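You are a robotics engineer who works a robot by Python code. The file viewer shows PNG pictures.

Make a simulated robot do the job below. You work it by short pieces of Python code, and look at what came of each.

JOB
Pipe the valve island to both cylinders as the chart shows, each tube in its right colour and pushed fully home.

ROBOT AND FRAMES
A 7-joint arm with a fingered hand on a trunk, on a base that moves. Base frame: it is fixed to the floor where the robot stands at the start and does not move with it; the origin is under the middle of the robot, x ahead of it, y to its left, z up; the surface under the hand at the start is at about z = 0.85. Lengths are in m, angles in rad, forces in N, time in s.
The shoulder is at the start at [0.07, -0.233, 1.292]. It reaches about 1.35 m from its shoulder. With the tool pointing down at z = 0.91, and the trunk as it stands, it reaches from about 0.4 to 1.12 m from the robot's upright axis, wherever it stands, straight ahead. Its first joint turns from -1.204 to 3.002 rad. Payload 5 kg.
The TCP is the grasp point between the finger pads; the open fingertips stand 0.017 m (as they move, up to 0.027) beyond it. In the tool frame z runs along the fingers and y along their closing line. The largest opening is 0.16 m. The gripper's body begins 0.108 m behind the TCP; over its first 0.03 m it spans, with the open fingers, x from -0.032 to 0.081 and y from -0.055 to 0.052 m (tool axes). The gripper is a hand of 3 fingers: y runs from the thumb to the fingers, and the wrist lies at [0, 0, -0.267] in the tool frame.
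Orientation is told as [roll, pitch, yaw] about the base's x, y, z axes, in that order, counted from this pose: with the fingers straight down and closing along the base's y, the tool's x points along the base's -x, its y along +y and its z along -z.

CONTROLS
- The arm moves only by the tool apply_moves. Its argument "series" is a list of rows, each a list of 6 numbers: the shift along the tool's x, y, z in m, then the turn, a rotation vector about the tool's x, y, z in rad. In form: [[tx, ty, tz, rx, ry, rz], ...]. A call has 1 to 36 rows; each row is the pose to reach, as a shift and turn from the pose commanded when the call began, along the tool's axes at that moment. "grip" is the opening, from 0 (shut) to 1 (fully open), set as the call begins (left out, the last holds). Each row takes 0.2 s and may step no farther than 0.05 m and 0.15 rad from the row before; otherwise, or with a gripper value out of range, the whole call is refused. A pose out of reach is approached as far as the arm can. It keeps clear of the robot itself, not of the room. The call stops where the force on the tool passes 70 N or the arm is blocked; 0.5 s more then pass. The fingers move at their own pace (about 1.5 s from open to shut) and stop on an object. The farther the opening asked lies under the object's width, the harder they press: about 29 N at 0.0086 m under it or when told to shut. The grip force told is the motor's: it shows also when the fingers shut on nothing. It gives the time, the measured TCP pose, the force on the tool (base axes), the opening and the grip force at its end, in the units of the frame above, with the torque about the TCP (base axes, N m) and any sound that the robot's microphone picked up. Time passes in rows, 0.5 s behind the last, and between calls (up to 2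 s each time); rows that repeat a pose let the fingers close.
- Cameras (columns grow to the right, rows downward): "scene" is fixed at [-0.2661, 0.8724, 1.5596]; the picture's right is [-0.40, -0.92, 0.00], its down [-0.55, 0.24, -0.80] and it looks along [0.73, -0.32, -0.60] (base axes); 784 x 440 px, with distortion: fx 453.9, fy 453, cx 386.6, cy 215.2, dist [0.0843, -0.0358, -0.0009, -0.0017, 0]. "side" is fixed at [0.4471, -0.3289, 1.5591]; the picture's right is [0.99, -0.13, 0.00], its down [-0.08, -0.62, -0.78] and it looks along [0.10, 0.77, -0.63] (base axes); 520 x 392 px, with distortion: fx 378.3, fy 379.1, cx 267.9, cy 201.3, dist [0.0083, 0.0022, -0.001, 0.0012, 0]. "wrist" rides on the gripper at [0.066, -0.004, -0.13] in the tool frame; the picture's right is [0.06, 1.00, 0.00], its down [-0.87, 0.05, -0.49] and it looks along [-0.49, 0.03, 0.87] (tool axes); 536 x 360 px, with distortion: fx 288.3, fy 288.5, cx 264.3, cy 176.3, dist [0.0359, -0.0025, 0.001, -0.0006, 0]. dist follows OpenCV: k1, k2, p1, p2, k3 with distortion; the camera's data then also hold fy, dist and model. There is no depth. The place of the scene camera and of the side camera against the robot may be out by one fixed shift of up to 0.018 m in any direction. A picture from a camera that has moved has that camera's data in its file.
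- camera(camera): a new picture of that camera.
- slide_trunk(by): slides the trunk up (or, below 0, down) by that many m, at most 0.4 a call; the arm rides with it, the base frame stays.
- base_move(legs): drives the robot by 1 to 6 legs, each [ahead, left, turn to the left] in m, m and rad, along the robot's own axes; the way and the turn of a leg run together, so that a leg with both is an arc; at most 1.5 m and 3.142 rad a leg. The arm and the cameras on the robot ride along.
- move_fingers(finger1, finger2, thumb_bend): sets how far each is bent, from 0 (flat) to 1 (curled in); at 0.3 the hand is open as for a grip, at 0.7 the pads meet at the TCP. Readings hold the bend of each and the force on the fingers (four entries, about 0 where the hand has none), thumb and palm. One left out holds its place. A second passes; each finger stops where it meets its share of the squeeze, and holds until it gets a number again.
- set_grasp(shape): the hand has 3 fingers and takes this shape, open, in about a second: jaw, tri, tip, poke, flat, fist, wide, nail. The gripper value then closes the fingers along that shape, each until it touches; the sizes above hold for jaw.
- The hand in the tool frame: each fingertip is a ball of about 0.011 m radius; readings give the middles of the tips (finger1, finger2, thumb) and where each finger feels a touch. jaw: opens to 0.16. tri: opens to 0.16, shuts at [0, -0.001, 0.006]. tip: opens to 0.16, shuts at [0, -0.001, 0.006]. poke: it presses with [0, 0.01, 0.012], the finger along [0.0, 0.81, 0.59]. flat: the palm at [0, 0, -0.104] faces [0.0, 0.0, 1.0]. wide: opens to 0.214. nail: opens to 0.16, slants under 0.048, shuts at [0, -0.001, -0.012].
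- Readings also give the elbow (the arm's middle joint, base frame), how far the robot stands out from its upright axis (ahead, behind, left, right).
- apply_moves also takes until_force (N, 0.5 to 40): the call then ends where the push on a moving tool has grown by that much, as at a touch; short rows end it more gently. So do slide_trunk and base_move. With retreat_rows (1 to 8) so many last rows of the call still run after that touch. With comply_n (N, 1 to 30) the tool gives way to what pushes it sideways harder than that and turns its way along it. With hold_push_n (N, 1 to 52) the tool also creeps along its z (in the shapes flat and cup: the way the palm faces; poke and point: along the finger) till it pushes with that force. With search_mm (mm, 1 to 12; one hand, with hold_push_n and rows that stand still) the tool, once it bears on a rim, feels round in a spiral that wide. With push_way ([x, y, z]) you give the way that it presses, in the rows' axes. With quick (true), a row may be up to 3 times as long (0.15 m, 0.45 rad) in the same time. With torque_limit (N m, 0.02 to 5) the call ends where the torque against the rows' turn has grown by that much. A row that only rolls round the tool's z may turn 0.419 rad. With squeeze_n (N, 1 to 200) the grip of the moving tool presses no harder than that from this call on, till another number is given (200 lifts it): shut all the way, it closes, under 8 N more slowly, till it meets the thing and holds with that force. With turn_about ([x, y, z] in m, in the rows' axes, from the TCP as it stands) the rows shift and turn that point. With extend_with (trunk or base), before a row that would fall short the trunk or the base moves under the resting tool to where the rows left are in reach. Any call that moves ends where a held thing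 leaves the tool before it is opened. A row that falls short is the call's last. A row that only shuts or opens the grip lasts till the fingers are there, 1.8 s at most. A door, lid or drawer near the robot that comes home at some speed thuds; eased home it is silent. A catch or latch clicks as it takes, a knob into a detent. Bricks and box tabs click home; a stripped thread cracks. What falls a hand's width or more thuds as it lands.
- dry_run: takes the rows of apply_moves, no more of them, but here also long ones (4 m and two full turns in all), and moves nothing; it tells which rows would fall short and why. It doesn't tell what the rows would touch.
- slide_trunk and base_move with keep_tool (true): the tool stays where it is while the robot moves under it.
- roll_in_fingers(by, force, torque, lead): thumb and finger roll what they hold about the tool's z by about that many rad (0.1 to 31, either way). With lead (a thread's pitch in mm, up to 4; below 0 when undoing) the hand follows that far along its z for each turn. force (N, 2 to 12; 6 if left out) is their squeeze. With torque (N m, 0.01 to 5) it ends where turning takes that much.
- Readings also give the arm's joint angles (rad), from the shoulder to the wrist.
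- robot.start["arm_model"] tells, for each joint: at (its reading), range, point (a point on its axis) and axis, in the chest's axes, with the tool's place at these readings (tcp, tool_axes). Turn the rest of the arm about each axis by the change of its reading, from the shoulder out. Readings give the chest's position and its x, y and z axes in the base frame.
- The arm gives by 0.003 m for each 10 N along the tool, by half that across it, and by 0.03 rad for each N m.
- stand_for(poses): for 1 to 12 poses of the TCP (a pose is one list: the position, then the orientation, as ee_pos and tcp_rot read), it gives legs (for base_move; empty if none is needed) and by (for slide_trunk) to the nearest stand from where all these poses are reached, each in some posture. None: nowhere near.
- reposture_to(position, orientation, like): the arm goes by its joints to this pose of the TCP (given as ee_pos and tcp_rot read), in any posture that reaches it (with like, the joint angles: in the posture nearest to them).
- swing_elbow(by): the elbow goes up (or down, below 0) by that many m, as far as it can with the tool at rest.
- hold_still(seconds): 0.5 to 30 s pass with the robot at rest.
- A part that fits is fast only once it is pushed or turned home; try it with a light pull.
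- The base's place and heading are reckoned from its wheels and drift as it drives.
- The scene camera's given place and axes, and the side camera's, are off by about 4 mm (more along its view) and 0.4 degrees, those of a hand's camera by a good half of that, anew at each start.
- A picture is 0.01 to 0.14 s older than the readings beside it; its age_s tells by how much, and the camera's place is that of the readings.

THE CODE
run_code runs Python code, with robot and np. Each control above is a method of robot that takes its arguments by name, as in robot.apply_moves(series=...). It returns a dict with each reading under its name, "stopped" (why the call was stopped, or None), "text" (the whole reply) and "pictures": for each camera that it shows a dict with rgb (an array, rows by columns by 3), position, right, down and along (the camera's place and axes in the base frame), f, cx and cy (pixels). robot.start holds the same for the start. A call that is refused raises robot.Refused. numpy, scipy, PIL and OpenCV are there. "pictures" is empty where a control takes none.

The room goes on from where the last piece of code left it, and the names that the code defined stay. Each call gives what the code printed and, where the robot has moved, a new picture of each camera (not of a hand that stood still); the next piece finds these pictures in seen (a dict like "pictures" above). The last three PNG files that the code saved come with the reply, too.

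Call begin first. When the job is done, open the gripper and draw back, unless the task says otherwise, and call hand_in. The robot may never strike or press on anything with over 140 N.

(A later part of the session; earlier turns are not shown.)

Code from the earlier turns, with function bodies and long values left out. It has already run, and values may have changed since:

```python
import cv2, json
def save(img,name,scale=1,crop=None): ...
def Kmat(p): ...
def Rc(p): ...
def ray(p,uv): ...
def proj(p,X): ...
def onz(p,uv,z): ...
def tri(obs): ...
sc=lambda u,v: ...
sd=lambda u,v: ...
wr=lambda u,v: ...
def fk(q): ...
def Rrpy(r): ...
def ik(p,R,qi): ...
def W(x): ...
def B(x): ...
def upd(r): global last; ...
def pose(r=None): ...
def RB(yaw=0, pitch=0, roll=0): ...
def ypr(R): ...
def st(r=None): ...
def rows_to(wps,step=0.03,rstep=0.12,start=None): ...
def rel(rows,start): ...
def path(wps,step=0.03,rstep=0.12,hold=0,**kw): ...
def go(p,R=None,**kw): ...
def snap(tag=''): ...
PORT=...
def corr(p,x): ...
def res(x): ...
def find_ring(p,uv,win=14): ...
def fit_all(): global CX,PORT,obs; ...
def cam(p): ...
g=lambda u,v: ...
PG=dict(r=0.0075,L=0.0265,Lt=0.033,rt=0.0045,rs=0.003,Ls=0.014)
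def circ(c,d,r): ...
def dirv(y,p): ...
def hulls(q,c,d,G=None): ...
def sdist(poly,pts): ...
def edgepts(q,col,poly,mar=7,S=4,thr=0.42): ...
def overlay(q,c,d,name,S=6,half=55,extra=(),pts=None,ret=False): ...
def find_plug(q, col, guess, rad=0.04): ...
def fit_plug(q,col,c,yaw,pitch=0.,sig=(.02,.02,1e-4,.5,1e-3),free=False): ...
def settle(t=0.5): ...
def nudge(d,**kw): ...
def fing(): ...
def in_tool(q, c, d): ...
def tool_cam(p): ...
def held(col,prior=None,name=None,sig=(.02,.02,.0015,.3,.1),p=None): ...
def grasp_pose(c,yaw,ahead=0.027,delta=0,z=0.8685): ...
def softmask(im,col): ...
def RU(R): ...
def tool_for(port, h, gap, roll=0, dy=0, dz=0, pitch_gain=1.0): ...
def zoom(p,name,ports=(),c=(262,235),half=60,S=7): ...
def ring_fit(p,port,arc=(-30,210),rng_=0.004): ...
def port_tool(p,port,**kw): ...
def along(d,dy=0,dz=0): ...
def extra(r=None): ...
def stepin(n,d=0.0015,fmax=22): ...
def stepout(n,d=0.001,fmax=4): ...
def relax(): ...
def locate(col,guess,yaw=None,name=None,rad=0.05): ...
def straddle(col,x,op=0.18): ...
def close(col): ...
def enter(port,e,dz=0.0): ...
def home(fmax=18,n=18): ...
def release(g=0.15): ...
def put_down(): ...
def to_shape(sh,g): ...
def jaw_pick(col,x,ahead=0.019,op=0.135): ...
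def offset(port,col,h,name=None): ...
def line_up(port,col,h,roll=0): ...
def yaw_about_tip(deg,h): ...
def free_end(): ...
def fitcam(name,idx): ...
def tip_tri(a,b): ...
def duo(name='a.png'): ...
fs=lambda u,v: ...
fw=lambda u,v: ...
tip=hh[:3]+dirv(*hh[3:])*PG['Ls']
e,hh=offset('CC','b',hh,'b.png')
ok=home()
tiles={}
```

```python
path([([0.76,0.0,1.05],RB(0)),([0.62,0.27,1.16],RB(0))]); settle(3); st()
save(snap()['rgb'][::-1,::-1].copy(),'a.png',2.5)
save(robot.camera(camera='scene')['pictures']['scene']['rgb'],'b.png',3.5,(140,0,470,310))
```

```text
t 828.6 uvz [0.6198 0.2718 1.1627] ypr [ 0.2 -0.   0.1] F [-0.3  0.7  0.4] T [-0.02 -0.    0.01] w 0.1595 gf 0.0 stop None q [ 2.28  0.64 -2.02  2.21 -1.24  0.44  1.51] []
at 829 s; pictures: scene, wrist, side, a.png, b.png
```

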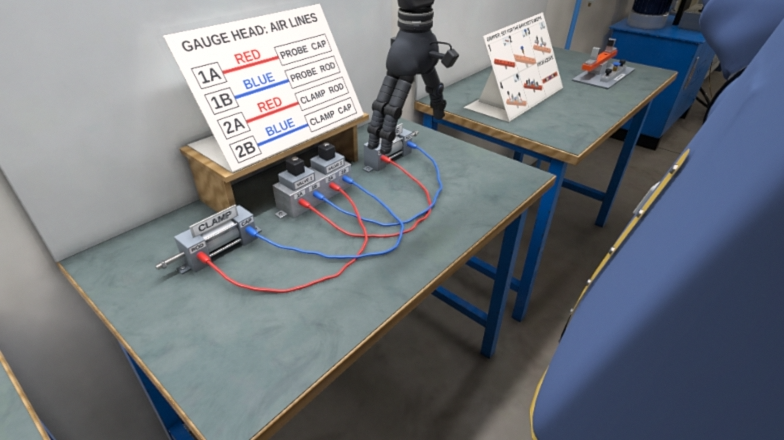

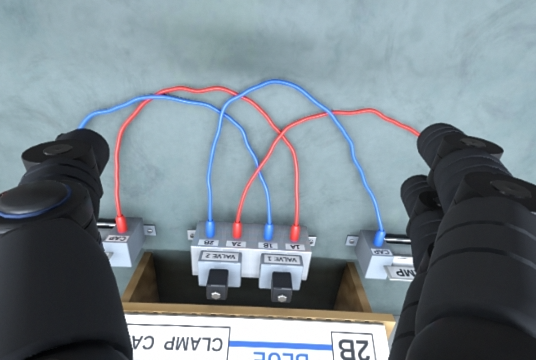

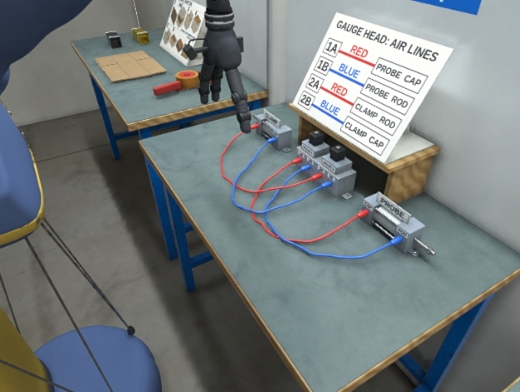

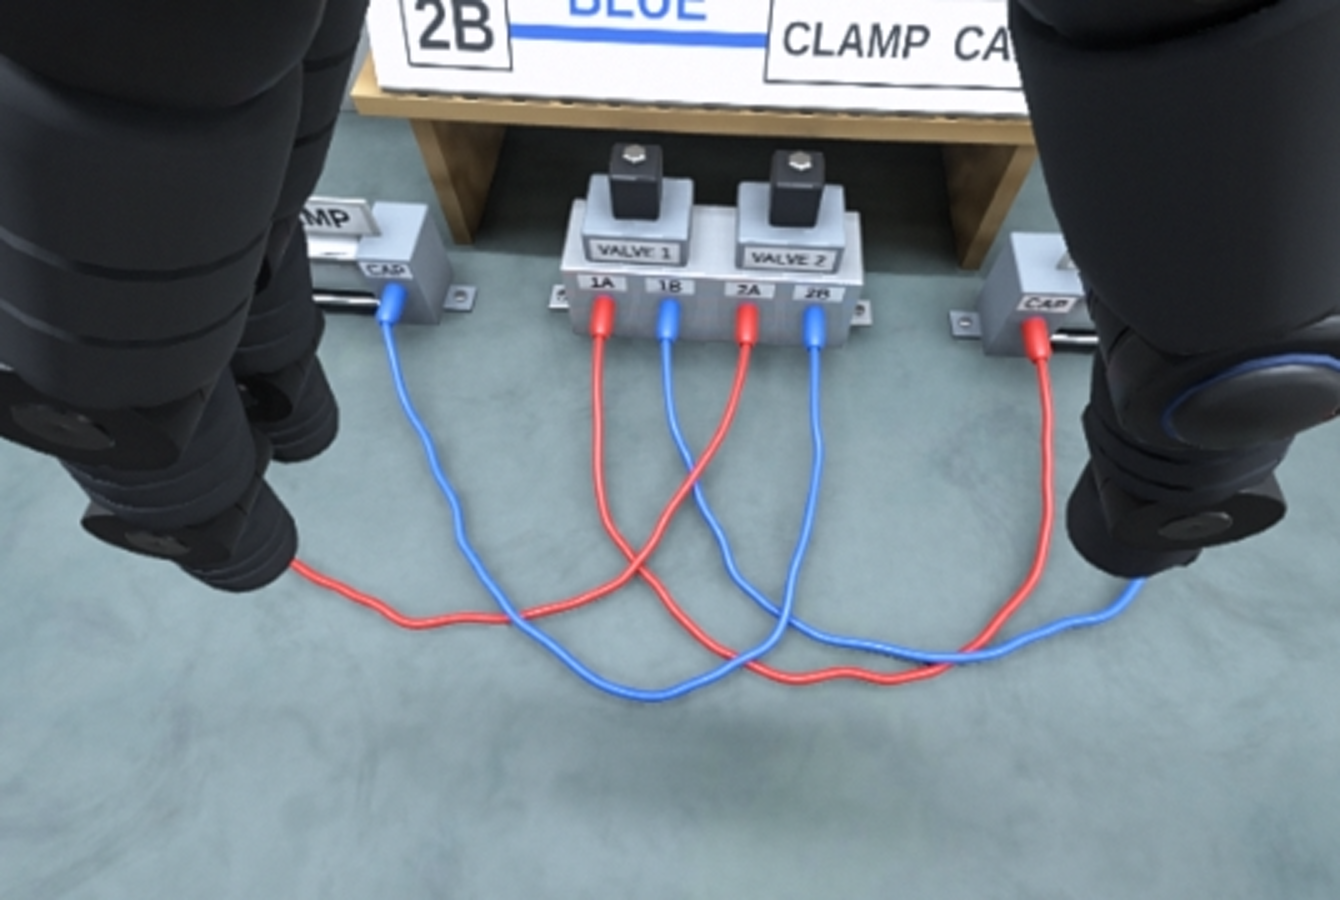

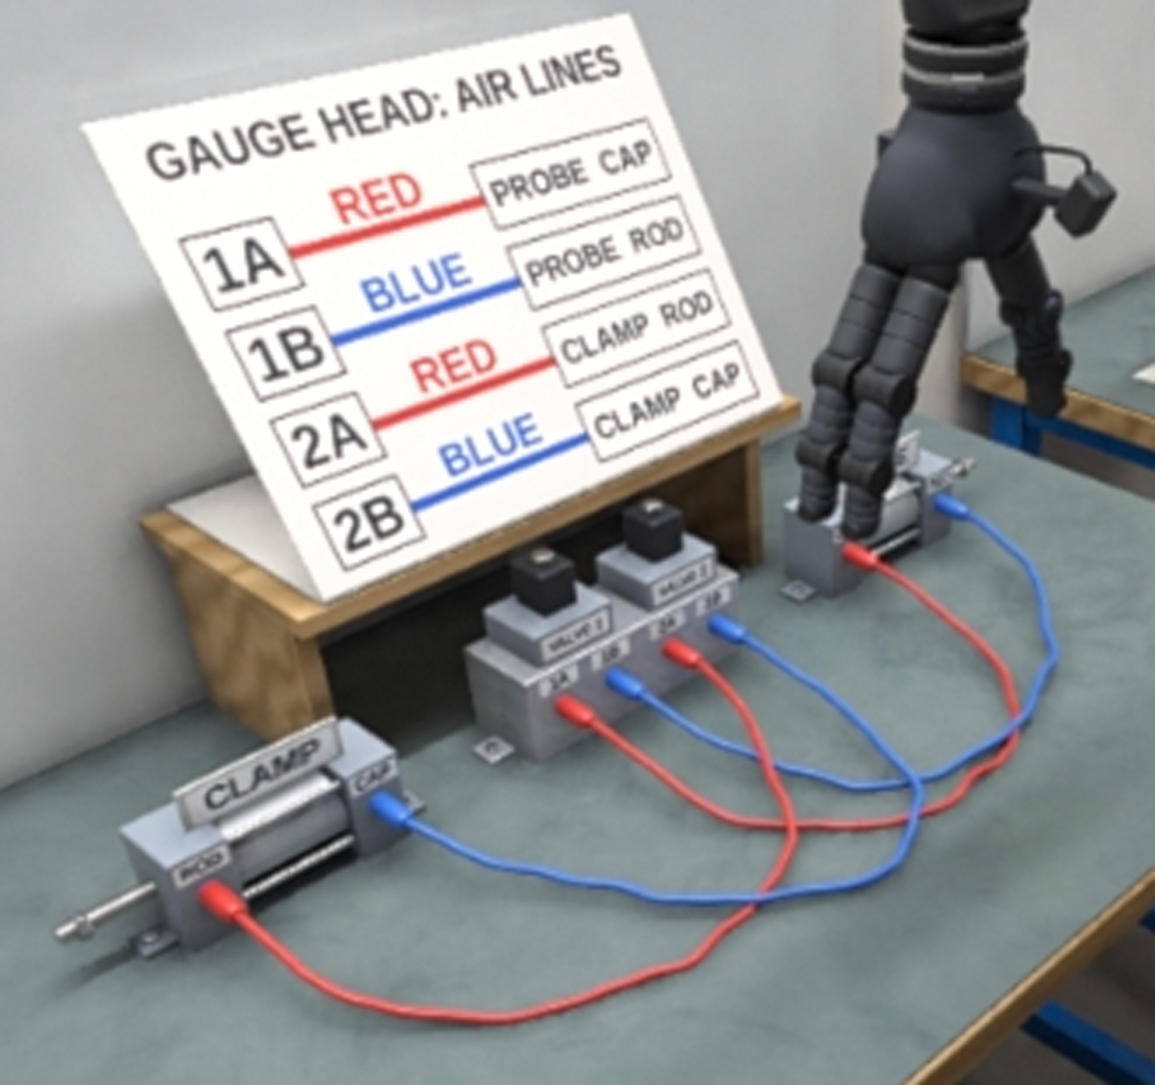

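Request:
hand_in()

```text
Handed in.
```

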